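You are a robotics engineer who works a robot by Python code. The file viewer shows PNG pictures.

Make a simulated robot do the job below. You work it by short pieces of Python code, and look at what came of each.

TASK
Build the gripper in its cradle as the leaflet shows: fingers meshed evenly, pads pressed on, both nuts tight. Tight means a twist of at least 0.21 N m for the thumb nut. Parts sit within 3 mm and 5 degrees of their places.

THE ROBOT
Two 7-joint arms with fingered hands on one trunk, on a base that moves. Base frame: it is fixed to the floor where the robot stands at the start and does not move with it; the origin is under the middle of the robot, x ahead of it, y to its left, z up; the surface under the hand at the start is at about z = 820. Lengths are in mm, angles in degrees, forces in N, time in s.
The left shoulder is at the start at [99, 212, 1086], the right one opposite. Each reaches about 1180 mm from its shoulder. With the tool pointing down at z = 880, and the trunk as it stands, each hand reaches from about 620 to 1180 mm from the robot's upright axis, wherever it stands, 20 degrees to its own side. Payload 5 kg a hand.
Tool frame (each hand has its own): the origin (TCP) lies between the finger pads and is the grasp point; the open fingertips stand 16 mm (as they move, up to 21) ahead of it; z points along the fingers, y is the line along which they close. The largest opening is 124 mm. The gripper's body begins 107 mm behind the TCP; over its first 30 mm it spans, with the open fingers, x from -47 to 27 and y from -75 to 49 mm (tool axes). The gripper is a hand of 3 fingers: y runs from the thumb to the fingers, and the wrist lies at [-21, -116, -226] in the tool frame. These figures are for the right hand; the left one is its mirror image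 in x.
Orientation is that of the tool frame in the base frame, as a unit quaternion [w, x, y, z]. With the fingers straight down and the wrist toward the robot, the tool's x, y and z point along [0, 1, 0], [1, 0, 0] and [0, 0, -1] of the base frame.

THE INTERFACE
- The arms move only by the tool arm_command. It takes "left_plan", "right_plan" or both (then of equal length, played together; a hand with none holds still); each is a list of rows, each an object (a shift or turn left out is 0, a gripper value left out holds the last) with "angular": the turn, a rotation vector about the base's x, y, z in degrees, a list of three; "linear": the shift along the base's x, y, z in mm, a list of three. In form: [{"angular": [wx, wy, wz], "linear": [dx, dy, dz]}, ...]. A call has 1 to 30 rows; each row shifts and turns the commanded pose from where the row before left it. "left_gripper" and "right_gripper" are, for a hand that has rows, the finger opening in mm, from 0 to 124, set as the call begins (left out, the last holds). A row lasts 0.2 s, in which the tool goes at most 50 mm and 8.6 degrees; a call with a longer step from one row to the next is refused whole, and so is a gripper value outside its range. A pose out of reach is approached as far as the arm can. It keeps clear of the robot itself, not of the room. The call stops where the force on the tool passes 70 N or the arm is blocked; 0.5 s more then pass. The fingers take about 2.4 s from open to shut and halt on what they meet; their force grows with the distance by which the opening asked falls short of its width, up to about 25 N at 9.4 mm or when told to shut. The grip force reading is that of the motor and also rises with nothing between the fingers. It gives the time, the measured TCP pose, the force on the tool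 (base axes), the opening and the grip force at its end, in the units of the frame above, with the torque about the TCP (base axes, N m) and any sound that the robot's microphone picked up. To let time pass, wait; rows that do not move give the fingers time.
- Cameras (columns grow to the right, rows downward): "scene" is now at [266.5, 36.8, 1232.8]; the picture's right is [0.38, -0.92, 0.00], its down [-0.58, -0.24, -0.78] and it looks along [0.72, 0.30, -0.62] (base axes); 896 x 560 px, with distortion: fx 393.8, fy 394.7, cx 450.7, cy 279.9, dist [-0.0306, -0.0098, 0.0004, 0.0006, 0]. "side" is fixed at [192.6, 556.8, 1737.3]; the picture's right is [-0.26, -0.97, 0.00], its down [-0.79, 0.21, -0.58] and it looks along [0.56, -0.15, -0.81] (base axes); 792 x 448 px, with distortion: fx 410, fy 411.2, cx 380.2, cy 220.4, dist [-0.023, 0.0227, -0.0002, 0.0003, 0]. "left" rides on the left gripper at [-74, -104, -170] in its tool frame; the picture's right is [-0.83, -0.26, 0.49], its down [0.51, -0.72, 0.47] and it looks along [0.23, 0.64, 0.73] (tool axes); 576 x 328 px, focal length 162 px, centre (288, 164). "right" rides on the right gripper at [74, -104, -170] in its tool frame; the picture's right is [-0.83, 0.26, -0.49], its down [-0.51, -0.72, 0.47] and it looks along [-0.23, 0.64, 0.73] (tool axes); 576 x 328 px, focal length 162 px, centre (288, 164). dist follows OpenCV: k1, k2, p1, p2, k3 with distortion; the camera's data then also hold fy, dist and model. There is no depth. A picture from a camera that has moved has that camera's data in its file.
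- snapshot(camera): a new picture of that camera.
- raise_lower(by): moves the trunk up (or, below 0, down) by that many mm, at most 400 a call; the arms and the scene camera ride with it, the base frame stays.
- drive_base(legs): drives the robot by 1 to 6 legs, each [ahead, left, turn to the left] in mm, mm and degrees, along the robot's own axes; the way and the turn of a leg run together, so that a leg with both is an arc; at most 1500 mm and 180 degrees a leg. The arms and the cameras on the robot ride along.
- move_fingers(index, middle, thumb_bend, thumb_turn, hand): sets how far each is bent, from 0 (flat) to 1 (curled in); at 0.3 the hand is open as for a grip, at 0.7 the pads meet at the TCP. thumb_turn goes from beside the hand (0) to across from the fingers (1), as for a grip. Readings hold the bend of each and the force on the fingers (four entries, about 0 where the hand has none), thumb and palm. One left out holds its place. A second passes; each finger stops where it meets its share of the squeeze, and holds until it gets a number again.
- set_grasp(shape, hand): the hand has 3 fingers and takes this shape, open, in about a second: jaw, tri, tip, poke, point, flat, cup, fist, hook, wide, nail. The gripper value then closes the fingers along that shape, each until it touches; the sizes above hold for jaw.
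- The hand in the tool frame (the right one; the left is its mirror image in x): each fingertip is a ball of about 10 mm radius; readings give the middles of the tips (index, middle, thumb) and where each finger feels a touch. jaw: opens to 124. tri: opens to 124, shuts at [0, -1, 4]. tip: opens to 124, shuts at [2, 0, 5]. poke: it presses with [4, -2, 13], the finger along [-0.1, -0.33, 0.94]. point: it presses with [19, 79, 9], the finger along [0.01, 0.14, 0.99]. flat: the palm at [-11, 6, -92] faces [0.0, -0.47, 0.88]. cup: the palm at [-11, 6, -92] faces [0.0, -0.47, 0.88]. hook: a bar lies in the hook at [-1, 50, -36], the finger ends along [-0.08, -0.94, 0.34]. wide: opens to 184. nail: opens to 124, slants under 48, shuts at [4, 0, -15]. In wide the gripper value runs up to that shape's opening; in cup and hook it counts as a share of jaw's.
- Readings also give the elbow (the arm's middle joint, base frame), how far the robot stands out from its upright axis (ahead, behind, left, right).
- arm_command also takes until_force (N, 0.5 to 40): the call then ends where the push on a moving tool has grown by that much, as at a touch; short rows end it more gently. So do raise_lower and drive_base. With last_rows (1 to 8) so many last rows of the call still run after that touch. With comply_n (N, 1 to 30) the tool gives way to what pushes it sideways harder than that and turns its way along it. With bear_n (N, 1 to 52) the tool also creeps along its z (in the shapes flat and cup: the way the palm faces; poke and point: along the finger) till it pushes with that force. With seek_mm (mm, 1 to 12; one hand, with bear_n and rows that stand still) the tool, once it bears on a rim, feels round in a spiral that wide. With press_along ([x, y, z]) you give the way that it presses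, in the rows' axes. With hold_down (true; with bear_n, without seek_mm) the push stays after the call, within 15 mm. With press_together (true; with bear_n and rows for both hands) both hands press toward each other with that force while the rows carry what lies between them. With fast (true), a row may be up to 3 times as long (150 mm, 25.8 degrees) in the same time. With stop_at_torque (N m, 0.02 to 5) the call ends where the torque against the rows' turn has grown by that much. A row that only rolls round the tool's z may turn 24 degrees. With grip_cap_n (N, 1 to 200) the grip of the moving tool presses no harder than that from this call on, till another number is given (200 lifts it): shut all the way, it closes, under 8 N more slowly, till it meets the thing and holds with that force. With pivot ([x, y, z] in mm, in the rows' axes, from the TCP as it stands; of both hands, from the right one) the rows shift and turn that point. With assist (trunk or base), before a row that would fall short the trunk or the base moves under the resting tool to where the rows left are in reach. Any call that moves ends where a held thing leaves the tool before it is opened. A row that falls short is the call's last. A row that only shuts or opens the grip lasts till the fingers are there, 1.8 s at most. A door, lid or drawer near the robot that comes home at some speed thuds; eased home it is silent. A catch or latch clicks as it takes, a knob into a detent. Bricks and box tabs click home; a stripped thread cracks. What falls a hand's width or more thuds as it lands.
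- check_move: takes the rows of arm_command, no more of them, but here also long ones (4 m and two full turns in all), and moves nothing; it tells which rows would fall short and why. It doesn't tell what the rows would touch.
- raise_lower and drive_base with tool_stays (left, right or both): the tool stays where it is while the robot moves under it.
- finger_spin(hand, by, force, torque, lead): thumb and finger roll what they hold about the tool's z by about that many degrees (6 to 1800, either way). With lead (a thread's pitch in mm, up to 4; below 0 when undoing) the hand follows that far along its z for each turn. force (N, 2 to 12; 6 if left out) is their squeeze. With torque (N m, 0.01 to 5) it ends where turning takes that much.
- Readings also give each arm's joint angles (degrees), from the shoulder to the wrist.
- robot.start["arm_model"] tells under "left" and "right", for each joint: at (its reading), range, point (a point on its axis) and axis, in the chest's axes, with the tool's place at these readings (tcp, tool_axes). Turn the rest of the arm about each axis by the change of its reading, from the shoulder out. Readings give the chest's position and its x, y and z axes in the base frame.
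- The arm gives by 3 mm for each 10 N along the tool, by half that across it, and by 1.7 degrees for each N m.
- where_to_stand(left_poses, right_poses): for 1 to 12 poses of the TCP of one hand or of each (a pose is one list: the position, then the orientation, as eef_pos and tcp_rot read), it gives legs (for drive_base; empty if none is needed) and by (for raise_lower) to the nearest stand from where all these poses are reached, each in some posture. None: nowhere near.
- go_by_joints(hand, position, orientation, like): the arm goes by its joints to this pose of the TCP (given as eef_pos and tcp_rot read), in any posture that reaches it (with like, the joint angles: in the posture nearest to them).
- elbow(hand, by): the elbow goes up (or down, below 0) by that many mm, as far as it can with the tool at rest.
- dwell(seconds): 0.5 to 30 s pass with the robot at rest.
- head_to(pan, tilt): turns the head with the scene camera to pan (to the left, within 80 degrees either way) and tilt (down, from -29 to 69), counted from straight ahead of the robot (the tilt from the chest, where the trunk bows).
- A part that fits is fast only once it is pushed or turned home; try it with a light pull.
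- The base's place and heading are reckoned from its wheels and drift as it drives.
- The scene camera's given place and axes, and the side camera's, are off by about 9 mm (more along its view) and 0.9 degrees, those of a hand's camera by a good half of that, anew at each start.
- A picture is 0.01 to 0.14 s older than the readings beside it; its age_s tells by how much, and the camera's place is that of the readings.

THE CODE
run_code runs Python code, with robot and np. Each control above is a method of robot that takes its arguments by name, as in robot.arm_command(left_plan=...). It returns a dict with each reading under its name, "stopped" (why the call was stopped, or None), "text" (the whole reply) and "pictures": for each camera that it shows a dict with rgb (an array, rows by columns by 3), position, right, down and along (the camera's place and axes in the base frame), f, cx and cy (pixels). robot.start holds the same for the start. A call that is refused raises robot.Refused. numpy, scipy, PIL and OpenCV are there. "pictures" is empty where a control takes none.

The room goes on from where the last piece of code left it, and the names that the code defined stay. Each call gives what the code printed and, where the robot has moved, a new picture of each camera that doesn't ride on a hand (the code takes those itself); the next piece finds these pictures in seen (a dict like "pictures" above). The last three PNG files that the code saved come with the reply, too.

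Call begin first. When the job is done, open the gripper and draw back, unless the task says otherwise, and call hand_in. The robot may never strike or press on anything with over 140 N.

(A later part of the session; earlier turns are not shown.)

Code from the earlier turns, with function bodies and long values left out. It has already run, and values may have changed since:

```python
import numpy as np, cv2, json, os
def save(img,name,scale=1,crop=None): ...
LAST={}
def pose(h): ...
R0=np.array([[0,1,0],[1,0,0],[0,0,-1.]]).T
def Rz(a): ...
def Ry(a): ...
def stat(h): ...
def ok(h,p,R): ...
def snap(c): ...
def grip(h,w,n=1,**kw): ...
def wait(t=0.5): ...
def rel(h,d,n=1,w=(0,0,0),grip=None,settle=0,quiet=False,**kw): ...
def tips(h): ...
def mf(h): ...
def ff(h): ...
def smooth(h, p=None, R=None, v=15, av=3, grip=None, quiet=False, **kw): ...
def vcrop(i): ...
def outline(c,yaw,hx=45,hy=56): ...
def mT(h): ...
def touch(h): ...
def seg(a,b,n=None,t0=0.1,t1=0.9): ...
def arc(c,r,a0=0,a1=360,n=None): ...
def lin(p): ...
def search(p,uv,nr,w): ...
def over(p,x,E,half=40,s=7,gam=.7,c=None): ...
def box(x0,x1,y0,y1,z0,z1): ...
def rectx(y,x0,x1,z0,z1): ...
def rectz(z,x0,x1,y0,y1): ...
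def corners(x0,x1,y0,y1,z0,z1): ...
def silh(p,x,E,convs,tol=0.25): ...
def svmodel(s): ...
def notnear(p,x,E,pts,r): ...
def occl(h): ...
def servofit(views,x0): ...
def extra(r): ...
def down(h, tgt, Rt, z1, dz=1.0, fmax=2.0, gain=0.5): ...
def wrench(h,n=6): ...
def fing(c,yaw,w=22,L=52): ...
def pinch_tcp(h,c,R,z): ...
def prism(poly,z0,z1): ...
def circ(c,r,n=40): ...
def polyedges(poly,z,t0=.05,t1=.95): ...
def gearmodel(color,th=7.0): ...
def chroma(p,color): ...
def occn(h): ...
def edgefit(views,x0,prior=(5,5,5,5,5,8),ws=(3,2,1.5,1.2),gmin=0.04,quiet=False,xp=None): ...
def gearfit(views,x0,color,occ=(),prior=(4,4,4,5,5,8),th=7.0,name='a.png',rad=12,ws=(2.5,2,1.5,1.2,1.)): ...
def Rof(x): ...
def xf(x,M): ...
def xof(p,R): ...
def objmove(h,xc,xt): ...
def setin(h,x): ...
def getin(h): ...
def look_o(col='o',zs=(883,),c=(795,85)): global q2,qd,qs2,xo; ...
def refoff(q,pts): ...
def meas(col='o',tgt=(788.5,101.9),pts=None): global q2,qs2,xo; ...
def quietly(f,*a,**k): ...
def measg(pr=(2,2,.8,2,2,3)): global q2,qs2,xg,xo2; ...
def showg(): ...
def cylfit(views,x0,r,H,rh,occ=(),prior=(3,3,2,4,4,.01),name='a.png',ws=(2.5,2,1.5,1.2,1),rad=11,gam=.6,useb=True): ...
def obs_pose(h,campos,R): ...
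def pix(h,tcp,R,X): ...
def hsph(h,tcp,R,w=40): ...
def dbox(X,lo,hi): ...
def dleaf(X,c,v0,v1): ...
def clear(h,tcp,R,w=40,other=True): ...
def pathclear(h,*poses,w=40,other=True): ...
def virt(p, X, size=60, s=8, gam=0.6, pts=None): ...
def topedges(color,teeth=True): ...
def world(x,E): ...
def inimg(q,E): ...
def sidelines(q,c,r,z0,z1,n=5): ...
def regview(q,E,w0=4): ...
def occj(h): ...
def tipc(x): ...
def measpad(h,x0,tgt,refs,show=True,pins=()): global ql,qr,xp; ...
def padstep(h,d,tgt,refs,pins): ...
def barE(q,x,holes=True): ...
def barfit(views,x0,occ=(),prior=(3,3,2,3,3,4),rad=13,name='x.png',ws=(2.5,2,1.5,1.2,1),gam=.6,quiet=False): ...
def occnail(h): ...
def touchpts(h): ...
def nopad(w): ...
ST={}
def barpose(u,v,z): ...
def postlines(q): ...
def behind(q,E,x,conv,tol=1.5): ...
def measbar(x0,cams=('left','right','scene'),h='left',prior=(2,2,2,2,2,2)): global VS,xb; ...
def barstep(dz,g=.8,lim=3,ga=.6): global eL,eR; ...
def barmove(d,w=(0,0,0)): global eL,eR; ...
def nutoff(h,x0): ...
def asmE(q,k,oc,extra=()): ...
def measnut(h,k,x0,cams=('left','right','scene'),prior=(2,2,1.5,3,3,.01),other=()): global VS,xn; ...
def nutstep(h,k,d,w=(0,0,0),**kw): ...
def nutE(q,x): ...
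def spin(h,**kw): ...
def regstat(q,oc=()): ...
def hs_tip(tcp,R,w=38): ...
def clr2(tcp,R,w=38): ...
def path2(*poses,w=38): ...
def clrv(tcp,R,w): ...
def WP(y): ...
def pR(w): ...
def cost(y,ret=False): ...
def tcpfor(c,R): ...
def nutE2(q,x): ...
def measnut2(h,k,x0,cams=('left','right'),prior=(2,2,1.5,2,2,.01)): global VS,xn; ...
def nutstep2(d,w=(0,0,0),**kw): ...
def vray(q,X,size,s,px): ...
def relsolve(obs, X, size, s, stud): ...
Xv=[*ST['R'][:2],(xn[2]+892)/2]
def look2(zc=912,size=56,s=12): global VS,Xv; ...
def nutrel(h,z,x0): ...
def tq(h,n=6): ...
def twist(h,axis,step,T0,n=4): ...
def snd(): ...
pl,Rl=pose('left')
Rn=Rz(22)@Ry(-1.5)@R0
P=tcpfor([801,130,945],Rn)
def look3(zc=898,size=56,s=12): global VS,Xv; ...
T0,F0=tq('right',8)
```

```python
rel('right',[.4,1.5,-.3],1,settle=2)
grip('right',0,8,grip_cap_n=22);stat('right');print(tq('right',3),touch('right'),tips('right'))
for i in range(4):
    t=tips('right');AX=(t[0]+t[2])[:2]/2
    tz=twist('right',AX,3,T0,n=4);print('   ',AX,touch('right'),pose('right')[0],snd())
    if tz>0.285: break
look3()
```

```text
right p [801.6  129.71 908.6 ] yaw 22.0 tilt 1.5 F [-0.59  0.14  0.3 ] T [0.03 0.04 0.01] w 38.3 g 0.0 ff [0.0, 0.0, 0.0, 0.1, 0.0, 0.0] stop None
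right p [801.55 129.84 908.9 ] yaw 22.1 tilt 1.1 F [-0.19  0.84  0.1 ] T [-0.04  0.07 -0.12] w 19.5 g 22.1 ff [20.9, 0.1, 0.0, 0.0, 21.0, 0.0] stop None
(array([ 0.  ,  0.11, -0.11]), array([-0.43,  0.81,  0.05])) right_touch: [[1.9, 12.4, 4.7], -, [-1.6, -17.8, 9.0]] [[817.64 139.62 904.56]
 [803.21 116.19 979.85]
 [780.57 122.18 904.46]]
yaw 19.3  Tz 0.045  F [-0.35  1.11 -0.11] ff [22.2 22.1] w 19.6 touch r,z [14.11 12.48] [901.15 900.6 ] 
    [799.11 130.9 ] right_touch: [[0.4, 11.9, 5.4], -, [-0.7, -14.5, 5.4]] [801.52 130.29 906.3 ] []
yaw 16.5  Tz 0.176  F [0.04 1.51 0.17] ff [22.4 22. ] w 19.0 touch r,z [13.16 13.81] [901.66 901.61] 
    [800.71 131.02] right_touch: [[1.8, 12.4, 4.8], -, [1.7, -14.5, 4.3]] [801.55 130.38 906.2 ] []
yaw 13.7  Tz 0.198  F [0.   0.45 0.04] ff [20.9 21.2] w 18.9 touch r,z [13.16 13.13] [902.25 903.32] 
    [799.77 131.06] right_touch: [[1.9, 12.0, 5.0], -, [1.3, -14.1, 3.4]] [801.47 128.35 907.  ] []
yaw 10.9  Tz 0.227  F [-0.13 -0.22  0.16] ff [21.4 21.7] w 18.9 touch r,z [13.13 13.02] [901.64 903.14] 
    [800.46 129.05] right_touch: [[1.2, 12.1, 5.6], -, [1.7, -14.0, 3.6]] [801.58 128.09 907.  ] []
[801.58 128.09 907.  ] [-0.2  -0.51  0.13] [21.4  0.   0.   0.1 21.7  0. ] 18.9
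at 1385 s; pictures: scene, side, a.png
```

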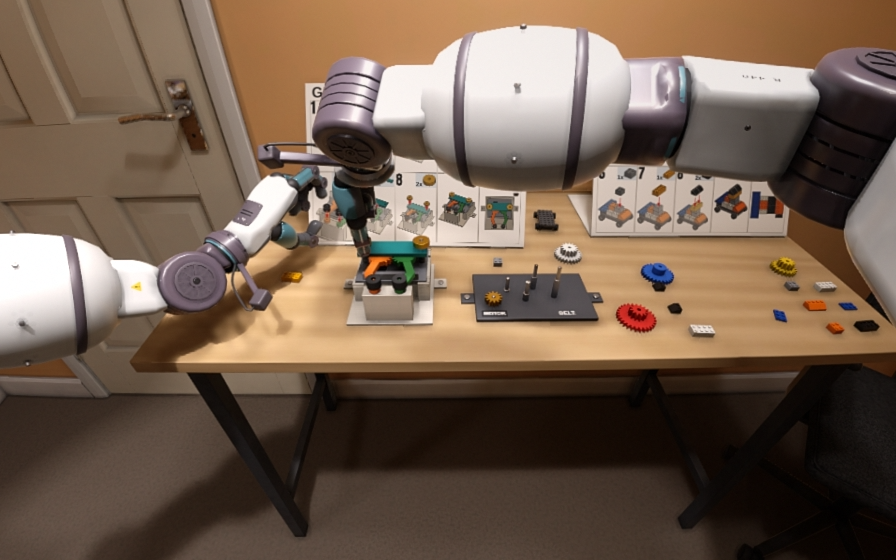

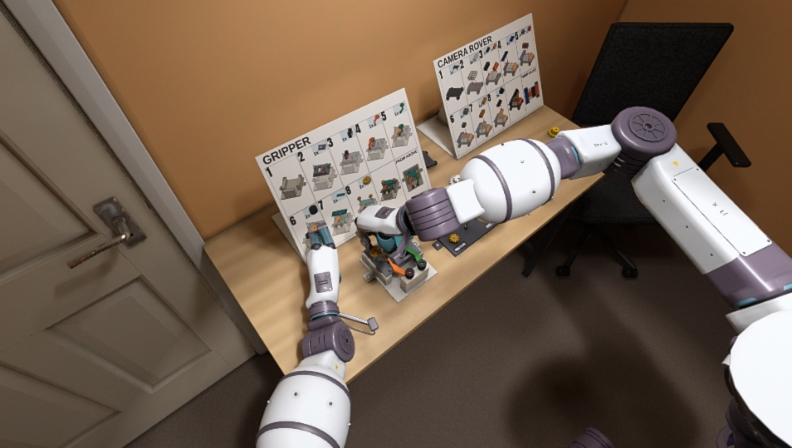

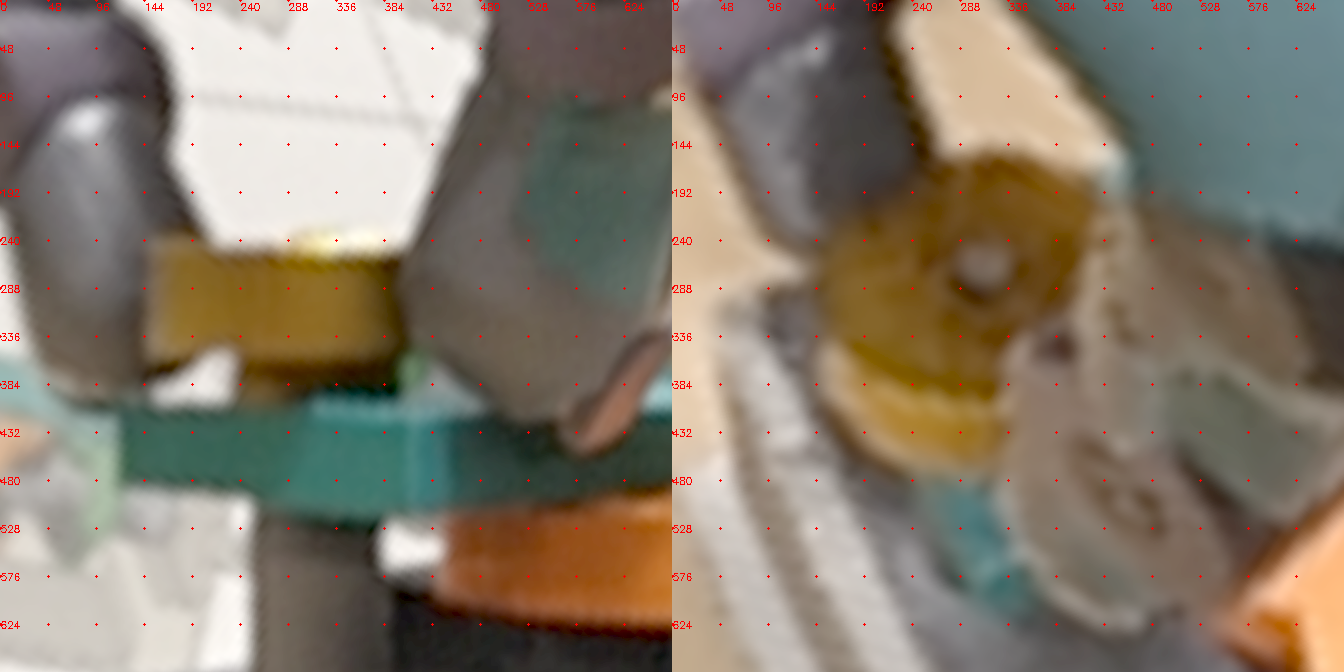

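```python
for i in range(9):
    t=tips('right');AX=(t[0]+t[2])[:2]/2
    tz=twist('right',AX,3,T0,n=4);print('   ',AX,touch('right'),pose('right')[0],snd())
    if tz>0.285 or snd(): break
look3()
```

```text
yaw 7.6  Tz 0.191  F [-0.34 -0.91  0.34] ff [20.5 20.9] w 17.9 touch r,z [15.41 12.41] [904.28 906.01] 
    [800.59 128.84] right_touch: [[1.4, 13.1, 4.7], -, [3.5, -14.2, 2.4]] [802.78 128.89 908.7 ] []
yaw 4.7  Tz 0.190  F [-0.31  1.01  0.15] ff [21.4 21.2] w 17.8 touch r,z [14.14 13.71] [903.63 903.35] 
    [801.07 130.65] right_touch: [[0.7, 13.1, 4.4], -, [1.7, -14.7, 4.0]] [802.11 128.85 907.7 ] []
yaw 1.8  Tz 0.223  F [-0.3   0.99 -0.05] ff [22. 22.] w 17.3 touch r,z [14.21 13.44] [903.42 904.58] 
    [801.11 129.99] right_touch: [[1.1, 13.2, 4.6], -, [1.5, -14.4, 2.8]] [802.04 129.2  907.7 ] []
yaw -1.4  Tz 0.241  F [0.65 2.75 0.2 ] ff [22.6 21.5] w 17.3 touch r,z [13.46 12.13] [903.22 903.88] 
    [801.   130.05] right_touch: [[0.8, 12.3, 4.8], -, [2.5, -13.2, 3.5]] [801.99 128.57 907.7 ] []
yaw -4.2  Tz 0.243  F [0.49 0.43 2.53] ff [22.4 22.1] w 17.3 touch r,z [13.35 13.04] [903.05 904.22] 
    [801.01 129.47] right_touch: [[0.4, 12.2, 4.8], -, [2.5, -14.0, 2.9]] [801.98 128.79 907.5 ] []
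yaw -7.7  Tz 0.197  F [-1.23  0.55  0.5 ] ff [21.2 22.6] w 18.2 touch r,z [14.33 12.65] [903.12 904.69] 
    [801.05 129.75] right_touch: [[1.4, 13.1, 4.7], -, [1.8, -13.8, 2.5]] [802.03 128.66 907.5 ] []
yaw -10.3  Tz 0.203  F [-1.05  0.88 -0.18] ff [21.9 22.6] w 18.0 touch r,z [15.21 12.95] [903.09 904.41] 
    [801.02 129.83] right_touch: [[0.9, 13.9, 5.0], -, [1.0, -14.2, 2.9]] [802.06 128.98 907.7 ] []
yaw -13.2  Tz 0.284  F [-0.49  2.45  0.15] ff [23.2 22.9] w 18.1 touch r,z [13.71 12.37] [903.13 904.77] 
    [801.23 129.41] right_touch: [[0.3, 12.6, 4.9], -, [2.1, -13.3, 2.6]] [802.11 128.85 907.7 ] []
yaw -16.3  Tz 0.301  F [0.17 2.61 0.47] ff [24.9 22.6] w 18.1 touch r,z [15.75 12.94] [902.55 904.65] 
    [800.85 130.3 ] right_touch: [[0.8, 14.0, 5.7], -, [0.2, -14.6, 2.9]] [802.11 128.85 907.9 ] []
[802.11 128.85 907.9 ] [0.18 2.31 0.34] [24.9  0.   0.   0.  22.6  0. ] 18.1
at 1412 s; pictures: scene, side, a.png
```

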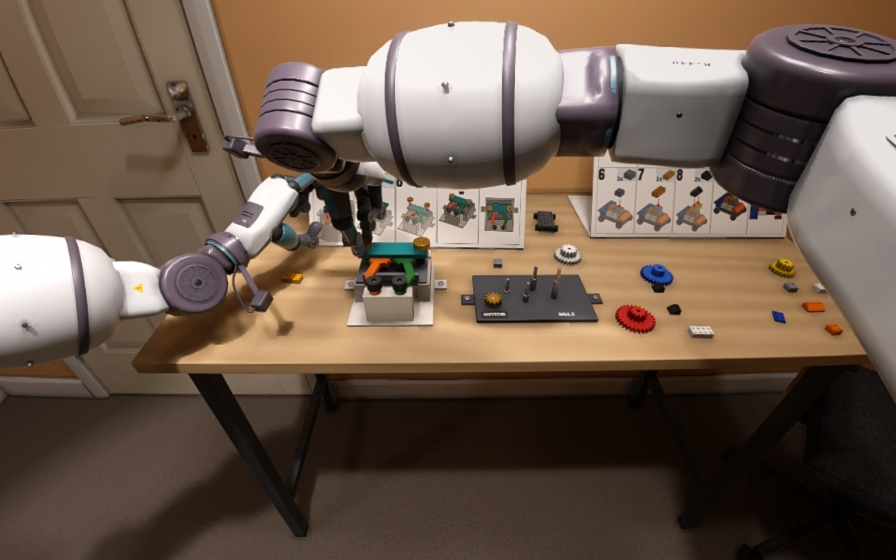

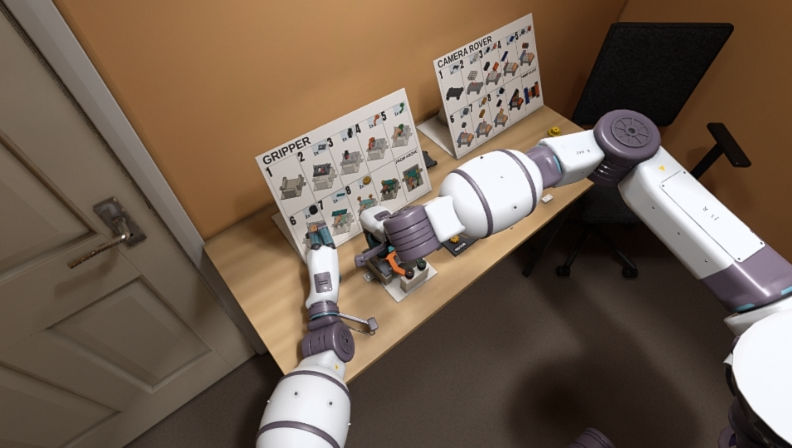

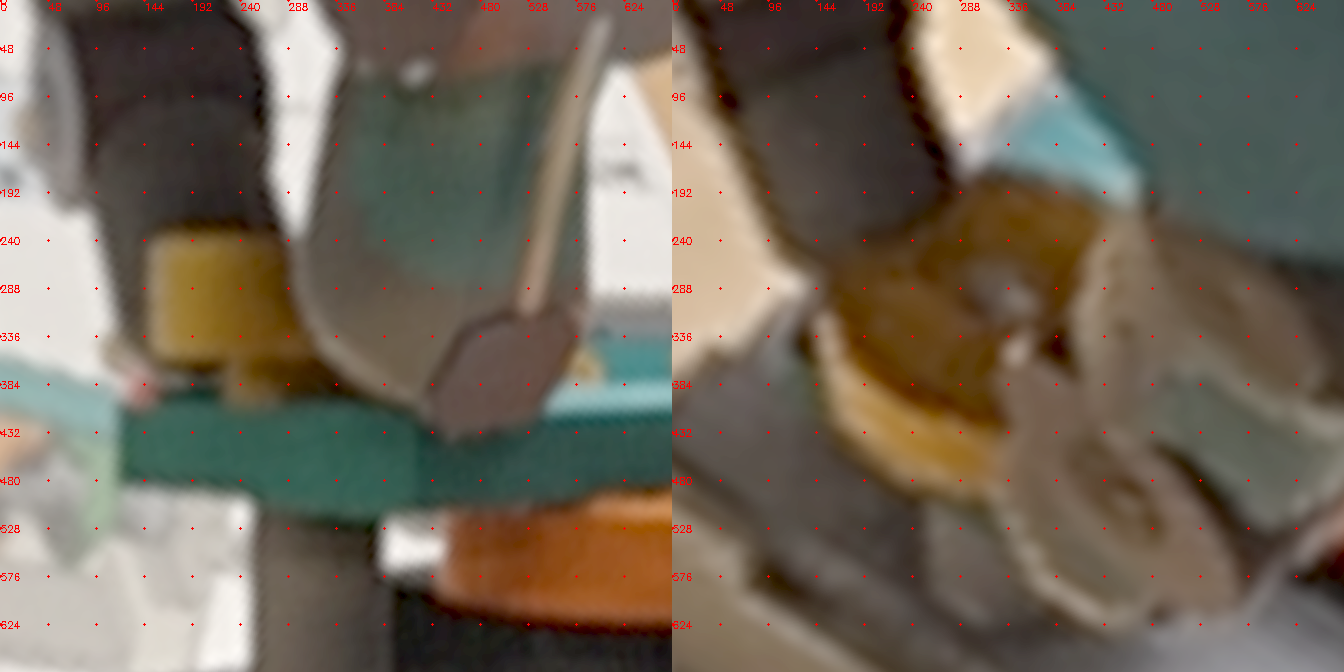

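```python
def letgo():
    t=tips('right');AX=(t[0]+t[2])[:2]/2
    p,R=pose('right');D=Rz(3);a=np.array([*AX,p[2]]);rel('right',a+D@(p-a)-p,2,w=(0,0,3),settle=2)
    for w in (18,22,26,30,38):
        grip('right',w,2)
    stat('right')
letgo()
Rn=Rz(18)@Ry(-1.5)@R0
smooth('right',tcpfor([801.2,129.8,903.3],Rn),Rn,v=5,av=3)
x,m=nutrel('right',905.8,(801,130))
T0,F0=tq('right',8);print(T0,F0)
look3()
```

```text
right p [802.1  128.31 907.7 ] yaw -13.5 tilt 1.3 F [-0.06  0.89  2.4 ] T [-0.02 -0.11  0.24] w 18.1 g 22.0 ff [24.9, 0.0, 0.0, 0.0, 21.4, 0.0] stop None
right p [800.49 129.63 907.  ] yaw -13.8 tilt 1.1 F [-0.26 -0.11  0.7 ] T [-0.02 -0.   -0.01] w 35.9 g 0.0 ff [0.0, 0.0, 0.0, 0.0, 0.0, 0.0] stop None
right p [803.86 126.82 909.9 ] yaw 17.7 tilt 2.0 F [-0.85  0.03  0.1 ] T [-0.03 -0.02 -0.02] w 35.9 g 0.1 ff [0.0, 0.0, 0.0, 0.1, 0.1, 0.0] stop None
nut [801.75 130.6  905.8 ] pinch mid [803.59 127.15 905.84]
[-0.01 -0.    0.01] [0.06 0.02 0.11]
[803.99 126.87 909.6 ] [0.24 0.29 0.02] [0.1 0.  0.1 0.  0.  0. ] 35.9
at 1424 s; pictures: scene, side, b.png, a.png
```

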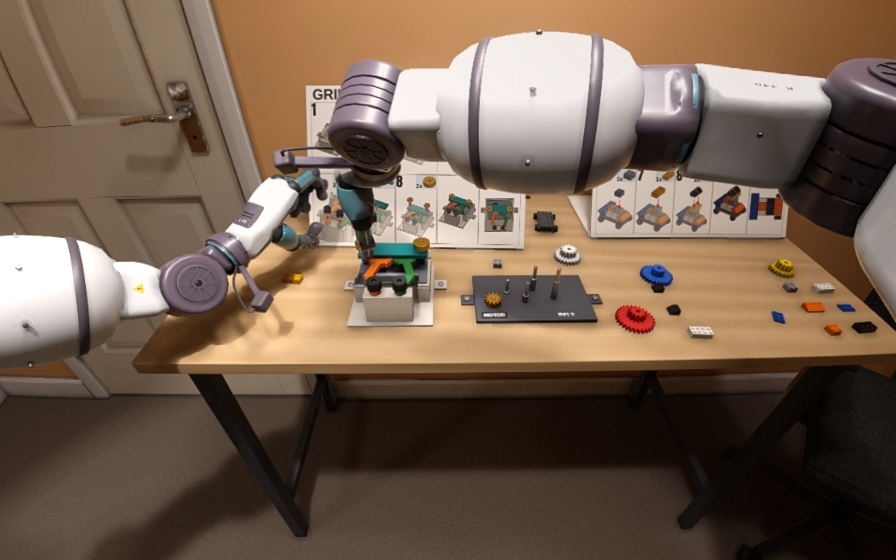

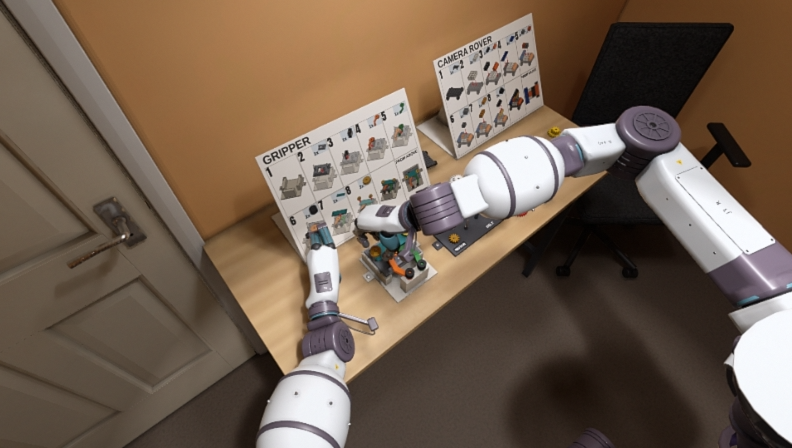

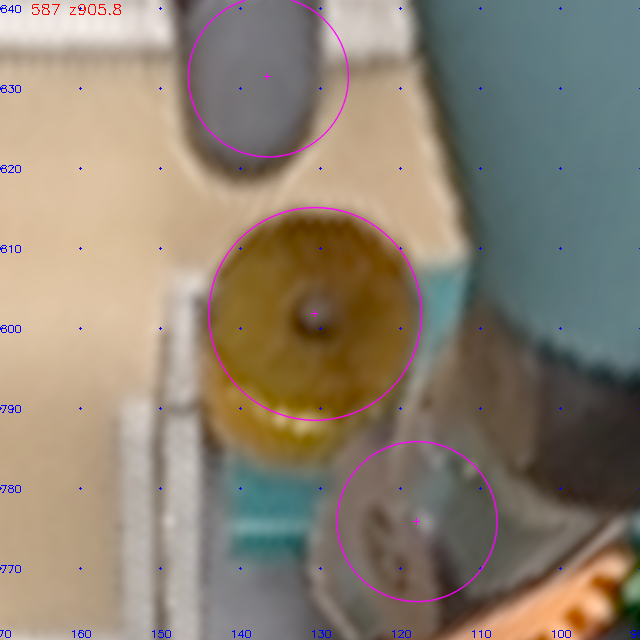

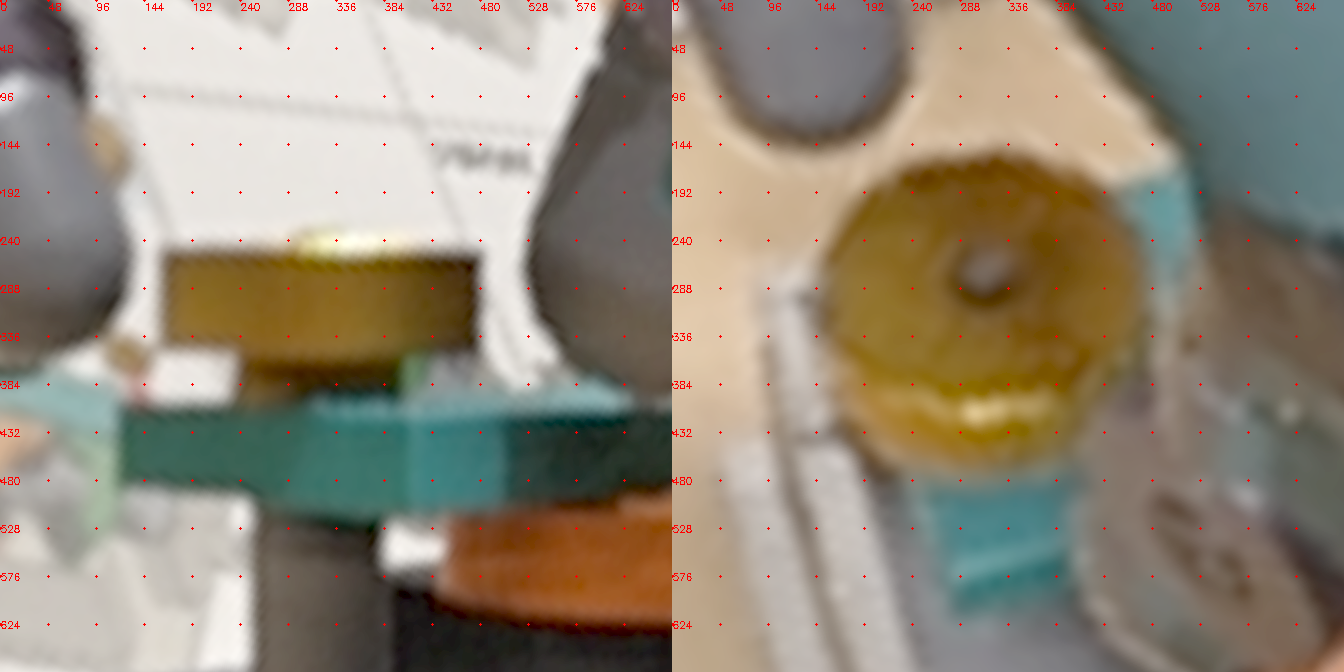

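```python
smooth('right',tcpfor([801.2,130.2,903.3],Rn),Rn,v=2,av=1)
x,m=nutrel('right',905.8,(801,130))
look3()
```

```text
right p [799.99 130.27 907.1 ] yaw 18.1 tilt 1.4 F [ 0.01 -0.76  0.8 ] T [0.01 0.05 0.04] w 35.9 g 0.0 ff [0.0, 0.0, 0.0, 0.1, 0.0, 0.0] stop None
nut [801.32 130.05 905.8 ] pinch mid [799.67 130.6  903.05]
[799.99 130.27 907.1 ] [ 0.27 -0.01  0.07] [0.  0.  0.  0.1 0.  0. ] 35.9
at 1426 s; pictures: scene, side, b.png, a.png
```

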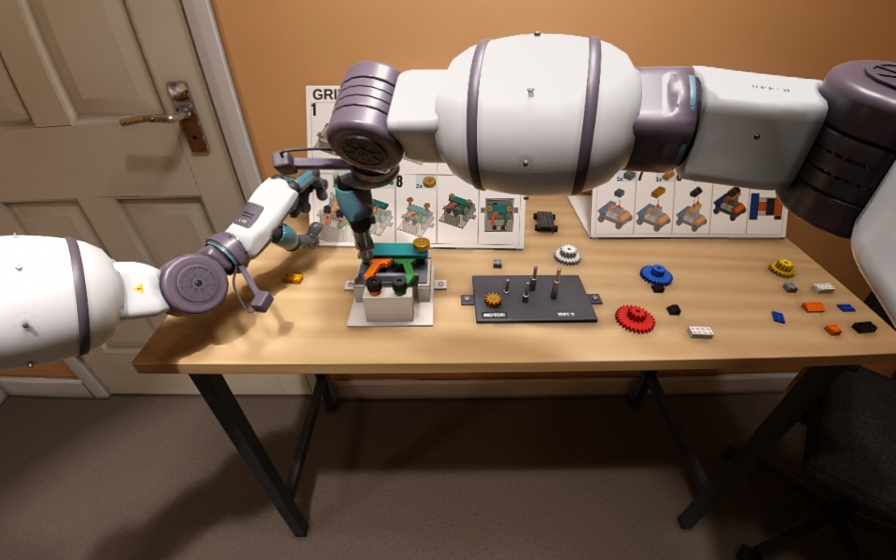

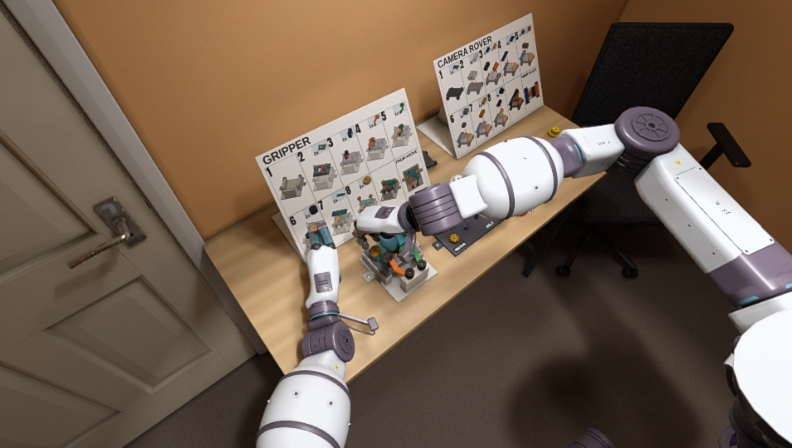

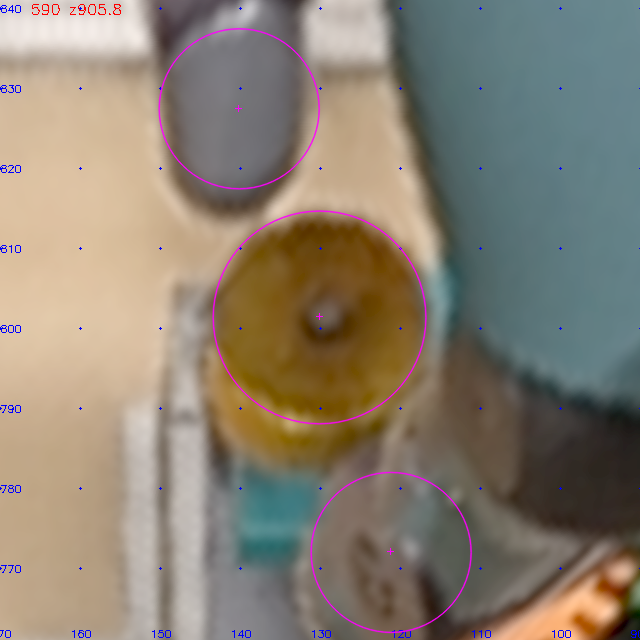

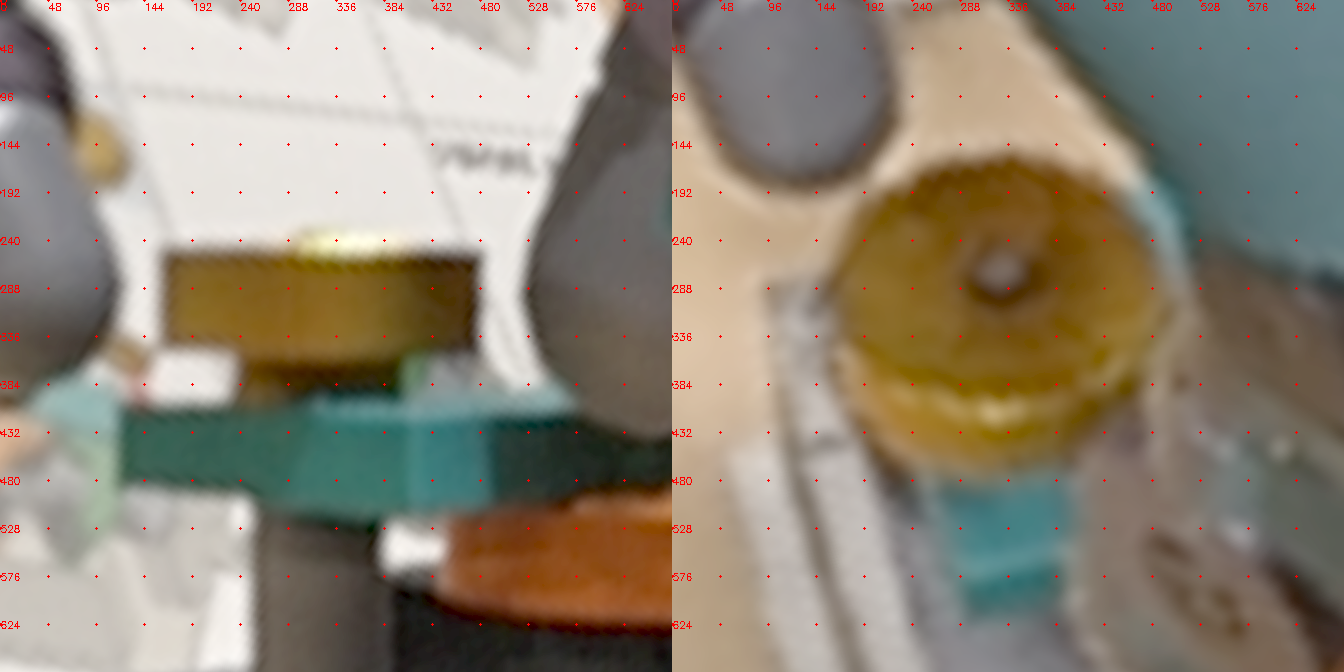

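```python
rel('right',[1.0,-.3,.5],1,settle=2)
grip('right',0,8,grip_cap_n=24);stat('right');print(tq('right',3),touch('right'),tips('right'))
for i in range(9):
    t=tips('right');AX=(t[0]+t[2])[:2]/2
    tz=twist('right',AX,3,T0,n=4);print('   ',AX,touch('right'),pose('right')[0],snd())
    if tz>0.285 or snd(): break
look3()
```

```text
right p [801.66 129.58 907.7 ] yaw 18.1 tilt 1.4 F [-0.05 -0.63 -0.3 ] T [ 0.03 -0.01  0.02] w 35.9 g 0.0 ff [0.0, 0.0, 0.0, 0.0, 0.0, 0.0] stop None
right p [802.08 130.59 907.3 ] yaw 18.4 tilt 1.4 F [-2.13  2.95  0.9 ] T [0.06 0.01 0.01] w 20.8 g 24.0 ff [21.3, 0.0, 0.1, 0.0, 22.1, 0.0] stop None
(array([ 0.02, -0.03,  0.  ]), array([-1.84,  2.74, -0.24])) right_touch: [[-0.7, 12.8, 5.3], -, [-2.6, -13.5, 3.1]] [[818.67 137.81 902.44]
 [801.6  116.72 977.95]
 [781.16 124.09 903.07]]
yaw 15.3  Tz 0.019  F [-0.81  3.89 -0.05] ff [22.7 20.3] w 18.0 touch r,z [16.38 13.64] [897.69 903.62] 
    [799.91 130.95] right_touch: [[-0.7, 15.2, 10.2], -, [-0.8, -14.7, 3.7]] [800.63 132.06 907.6 ] []
yaw 12.5  Tz 0.113  F [-0.38  6.36  0.65] ff [24.3 19.2] w 18.1 touch r,z [17.01 12.52] [900.67 904.89] 
    [799.33 134.1 ] right_touch: [[0.7, 15.5, 8.6], -, [-0.8, -13.2, 3.7]] [801.12 131.42 908.9 ] []
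yaw 9.8  Tz 0.190  F [-1.2   5.29  0.13] ff [23.1 19.6] w 18.0 touch r,z [16.39 11.56] [898.52 904.81] 
    [799.93 132.88] right_touch: [[0.3, 14.4, 9.3], -, [0.6, -13.4, 2.4]] [801.74 132.9  907.5 ] []
yaw 7.1  Tz 0.340  F [-0.94  8.46  0.27] ff [28.4 19.7] w 17.1 touch r,z [19.36 10.18] [892.9  904.14] 
    [800.38 134.76] right_touch: [[-3.7, 17.8, 14.6], -, [-0.6, -11.1, 2.7]] [801.25 134.84 907.1 ] []
[801.25 134.84 907.1 ] [-1.12  9.4   0.23] [28.4  0.1  0.1  0.  19.7  0. ] 17.1
at 1442 s; pictures: scene, side, a.png
```

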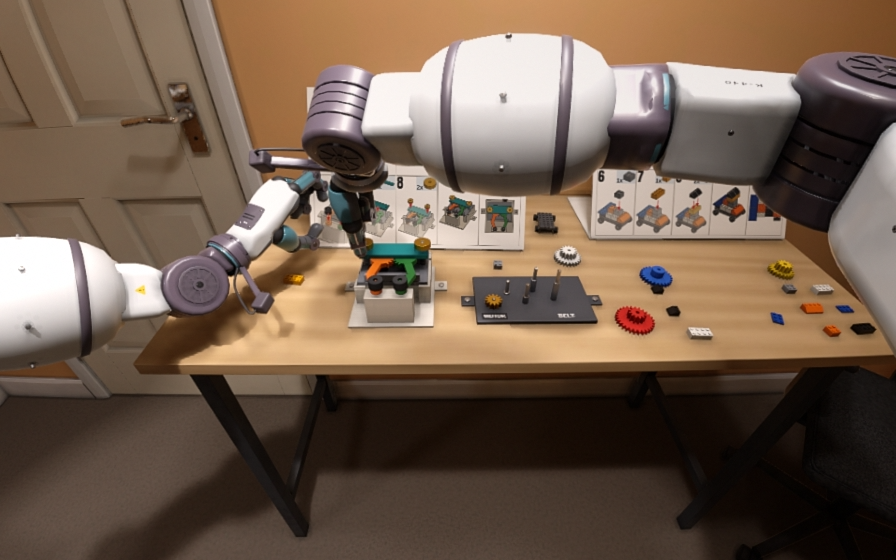

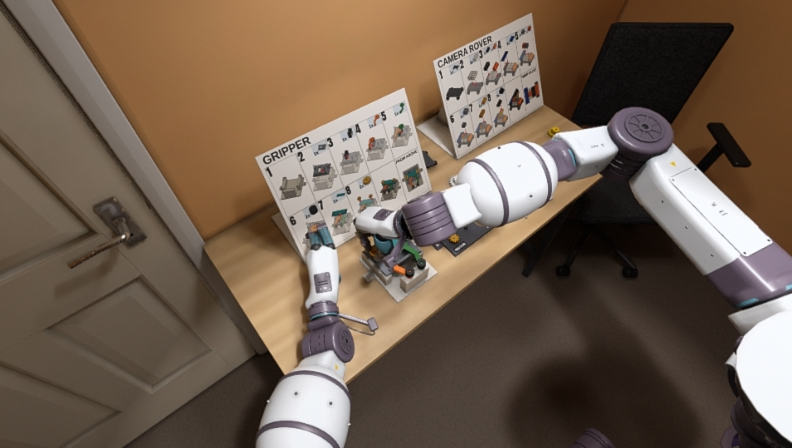

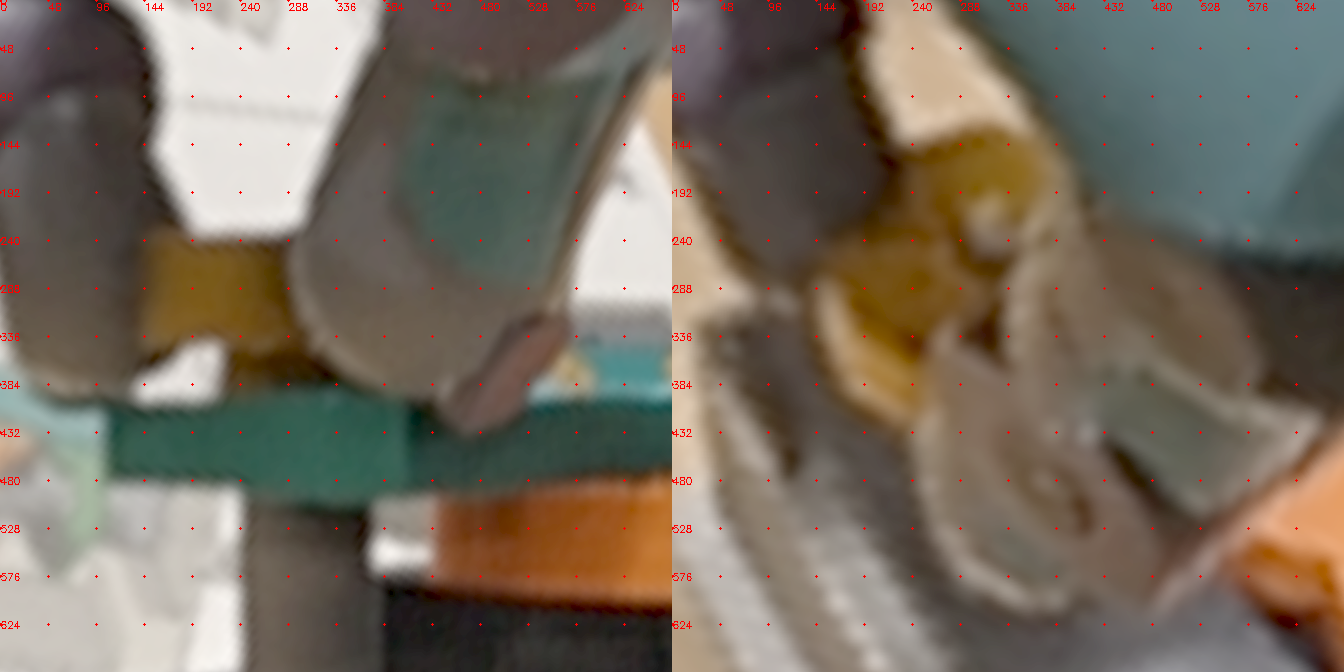

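```python
grip('right',0,3,grip_cap_n=12);stat('right')
for w in (18,22,26,30,38):
    grip('right',w,2);stat('right')
print(tq('right',2),tips('right'))
look3()
x,m=nutrel('right',905.8,(801,130))
```

```text
right p [800.29 133.07 908.8 ] yaw 6.9 tilt 1.4 F [-0.59  8.48  0.3 ] T [ 0.16 -0.09  0.24] w 17.8 g 12.4 ff [23.4, 0.0, 0.0, 0.1, 8.6, 0.0] stop None
right p [800.38 135.09 908.1 ] yaw 6.5 tilt 1.2 F [-0.86  2.09  0.3 ] T [ 0.03 -0.06  0.05] w 18.7 g 0.0 ff [5.0, 0.0, 0.1, 0.1, 2.2, 0.0] stop None
right p [800.58 134.79 907.8 ] yaw 6.2 tilt 1.2 F [-0.92  0.92 -0.3 ] T [ 0.    0.01 -0.03] w 24.6 g 6.2 ff [1.0, 0.0, 0.0, 0.0, 2.1, 0.0] stop None
right p [800.76 134.72 907.8 ] yaw 6.2 tilt 1.2 F [-0.49  0.64 -0.1 ] T [0.04 0.02 0.01] w 25.9 g 0.1 ff [0.3, 0.1, 0.0, 0.0, 0.4, 0.0] stop None
right p [800.31 132.85 906.2 ] yaw 6.2 tilt 1.2 F [ 0.28 -0.12  0.  ] T [ 0.01  0.03 -0.06] w 27.3 g 0.1 ff [0.0, 0.0, 0.0, 0.1, 0.0, 0.1] stop None
right p [800.35 132.94 906.2 ] yaw 6.2 tilt 1.2 F [-0.8 -1.4  0. ] T [ 0.01 -0.   -0.02] w 36.7 g 0.1 ff [0.1, 0.1, 0.0, 0.0, 0.0, 0.0] stop None
(array([ 0.01, -0.01, -0.02]), array([ 0.32,  0.04, -0.01])) [[828.24 136.19 902.5 ]
 [797.   120.01 963.67]
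 [771.   129.86 901.37]]
[800.35 132.94 906.2 ] [0.54 0.05 0.07] [0.  0.  0.  0.1 0.  0. ] 36.7
nut [800.01 130.75 905.8 ] pinch mid [799.62 133.03 901.93]
at 1450 s; pictures: scene, side, a.png, b.png
```

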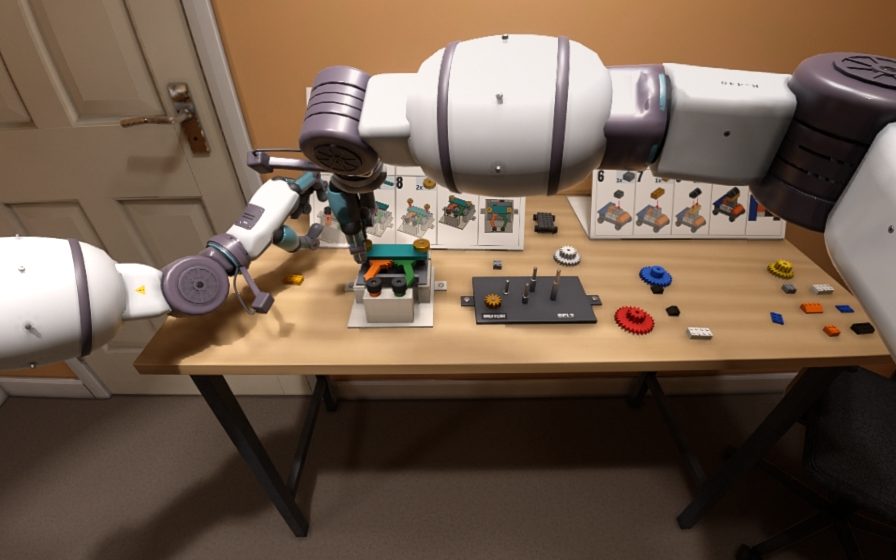

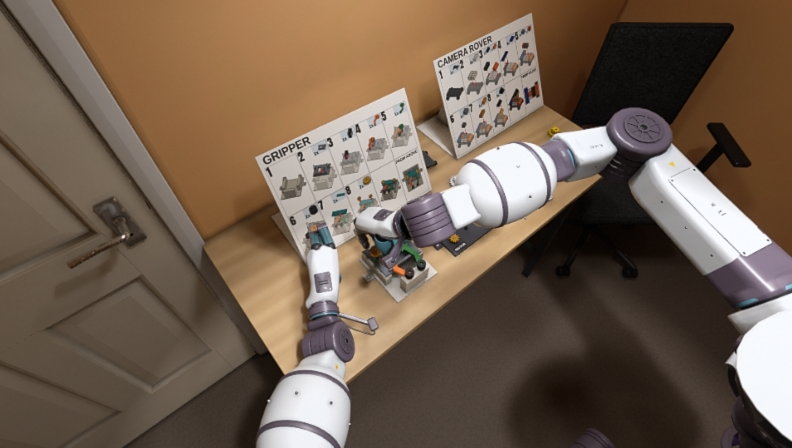

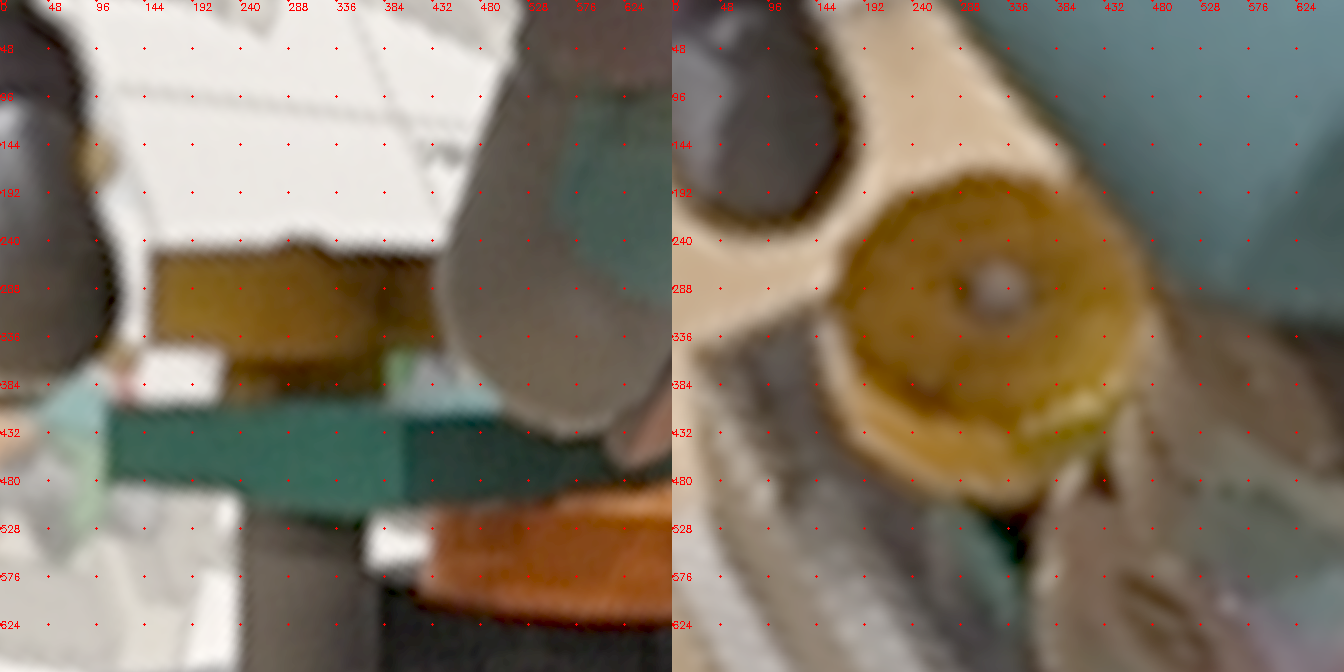

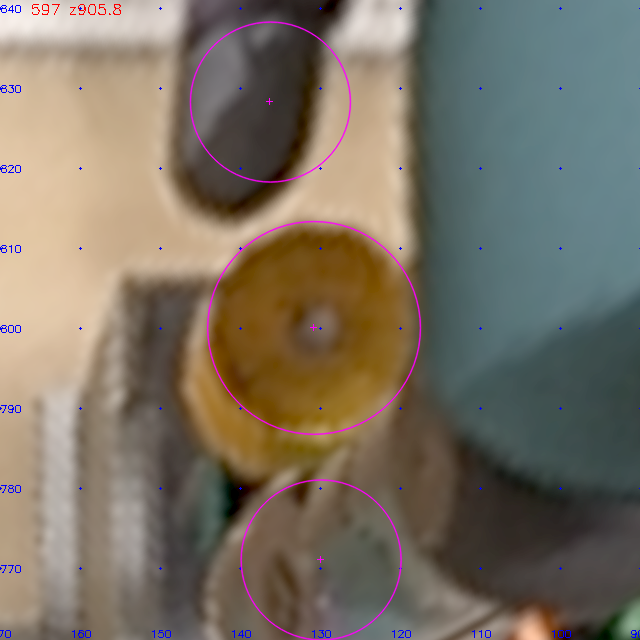

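```python
smooth('right',tcpfor([800.8,129.2,903.6],Rn),Rn,v=2,av=1.5)
for k in range(3):
    x,m=nutrel('right',905.8,(801,130))
    e=np.array([x[0]-.3-m[0],x[1]-.8-m[1],903.4-m[2]])
    if np.abs(e).max()<.6: break
    rel('right',e*.8,1,settle=2)
T0,F0=tq('right',6);print(T0,F0,pose('right')[0])
look3()
```

```text
right p [802.51 125.65 909.9 ] yaw 18.0 tilt 1.2 F [-0.47 -0.35  0.6 ] T [ 0.03  0.01 -0.02] w 36.7 g 0.1 ff [0.0, 0.1, 0.1, 0.0, 0.0, 0.0] stop None
nut [801.77 129.9  905.8 ] pinch mid [801.79 125.56 905.63]
right p [803.66 127.88 906.6 ] yaw 18.0 tilt 1.2 F [0.22 0.02 0.2 ] T [-0.01  0.01  0.03] w 36.7 g 0.1 ff [0.1, 0.0, 0.1, 0.0, 0.0, 0.1] stop None
nut [800.04 130.73 905.8 ] pinch mid [802.94 127.79 902.33]
right p [800.29 130.47 909.5 ] yaw 18.0 tilt 1.2 F [-0.05  0.67  0.3 ] T [-0.02 -0.01  0.  ] w 36.7 g 0.0 ff [0.0, 0.0, 0.0, 0.0, 0.1, 0.0] stop None
nut [801.79 129.05 905.8 ] pinch mid [799.58 130.38 905.23]
right p [802.33 127.56 906.7 ] yaw 18.0 tilt 1.2 F [ 0.08  0.18 -0.2 ] T [0.01 0.02 0.03] w 36.7 g 0.2 ff [0.1, 0.1, 0.1, 0.0, 0.0, 0.0] stop None
[-0.   -0.01  0.  ] [ 0.02 -0.05 -0.04] [802.24 127.6  906.7 ]
[802.24 127.6  906.7 ] [ 0.28 -0.43 -0.05] [0.1 0.1 0.  0.  0.  0.1] 36.7
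at 1459 s; pictures: scene, side, b.png, a.png
```

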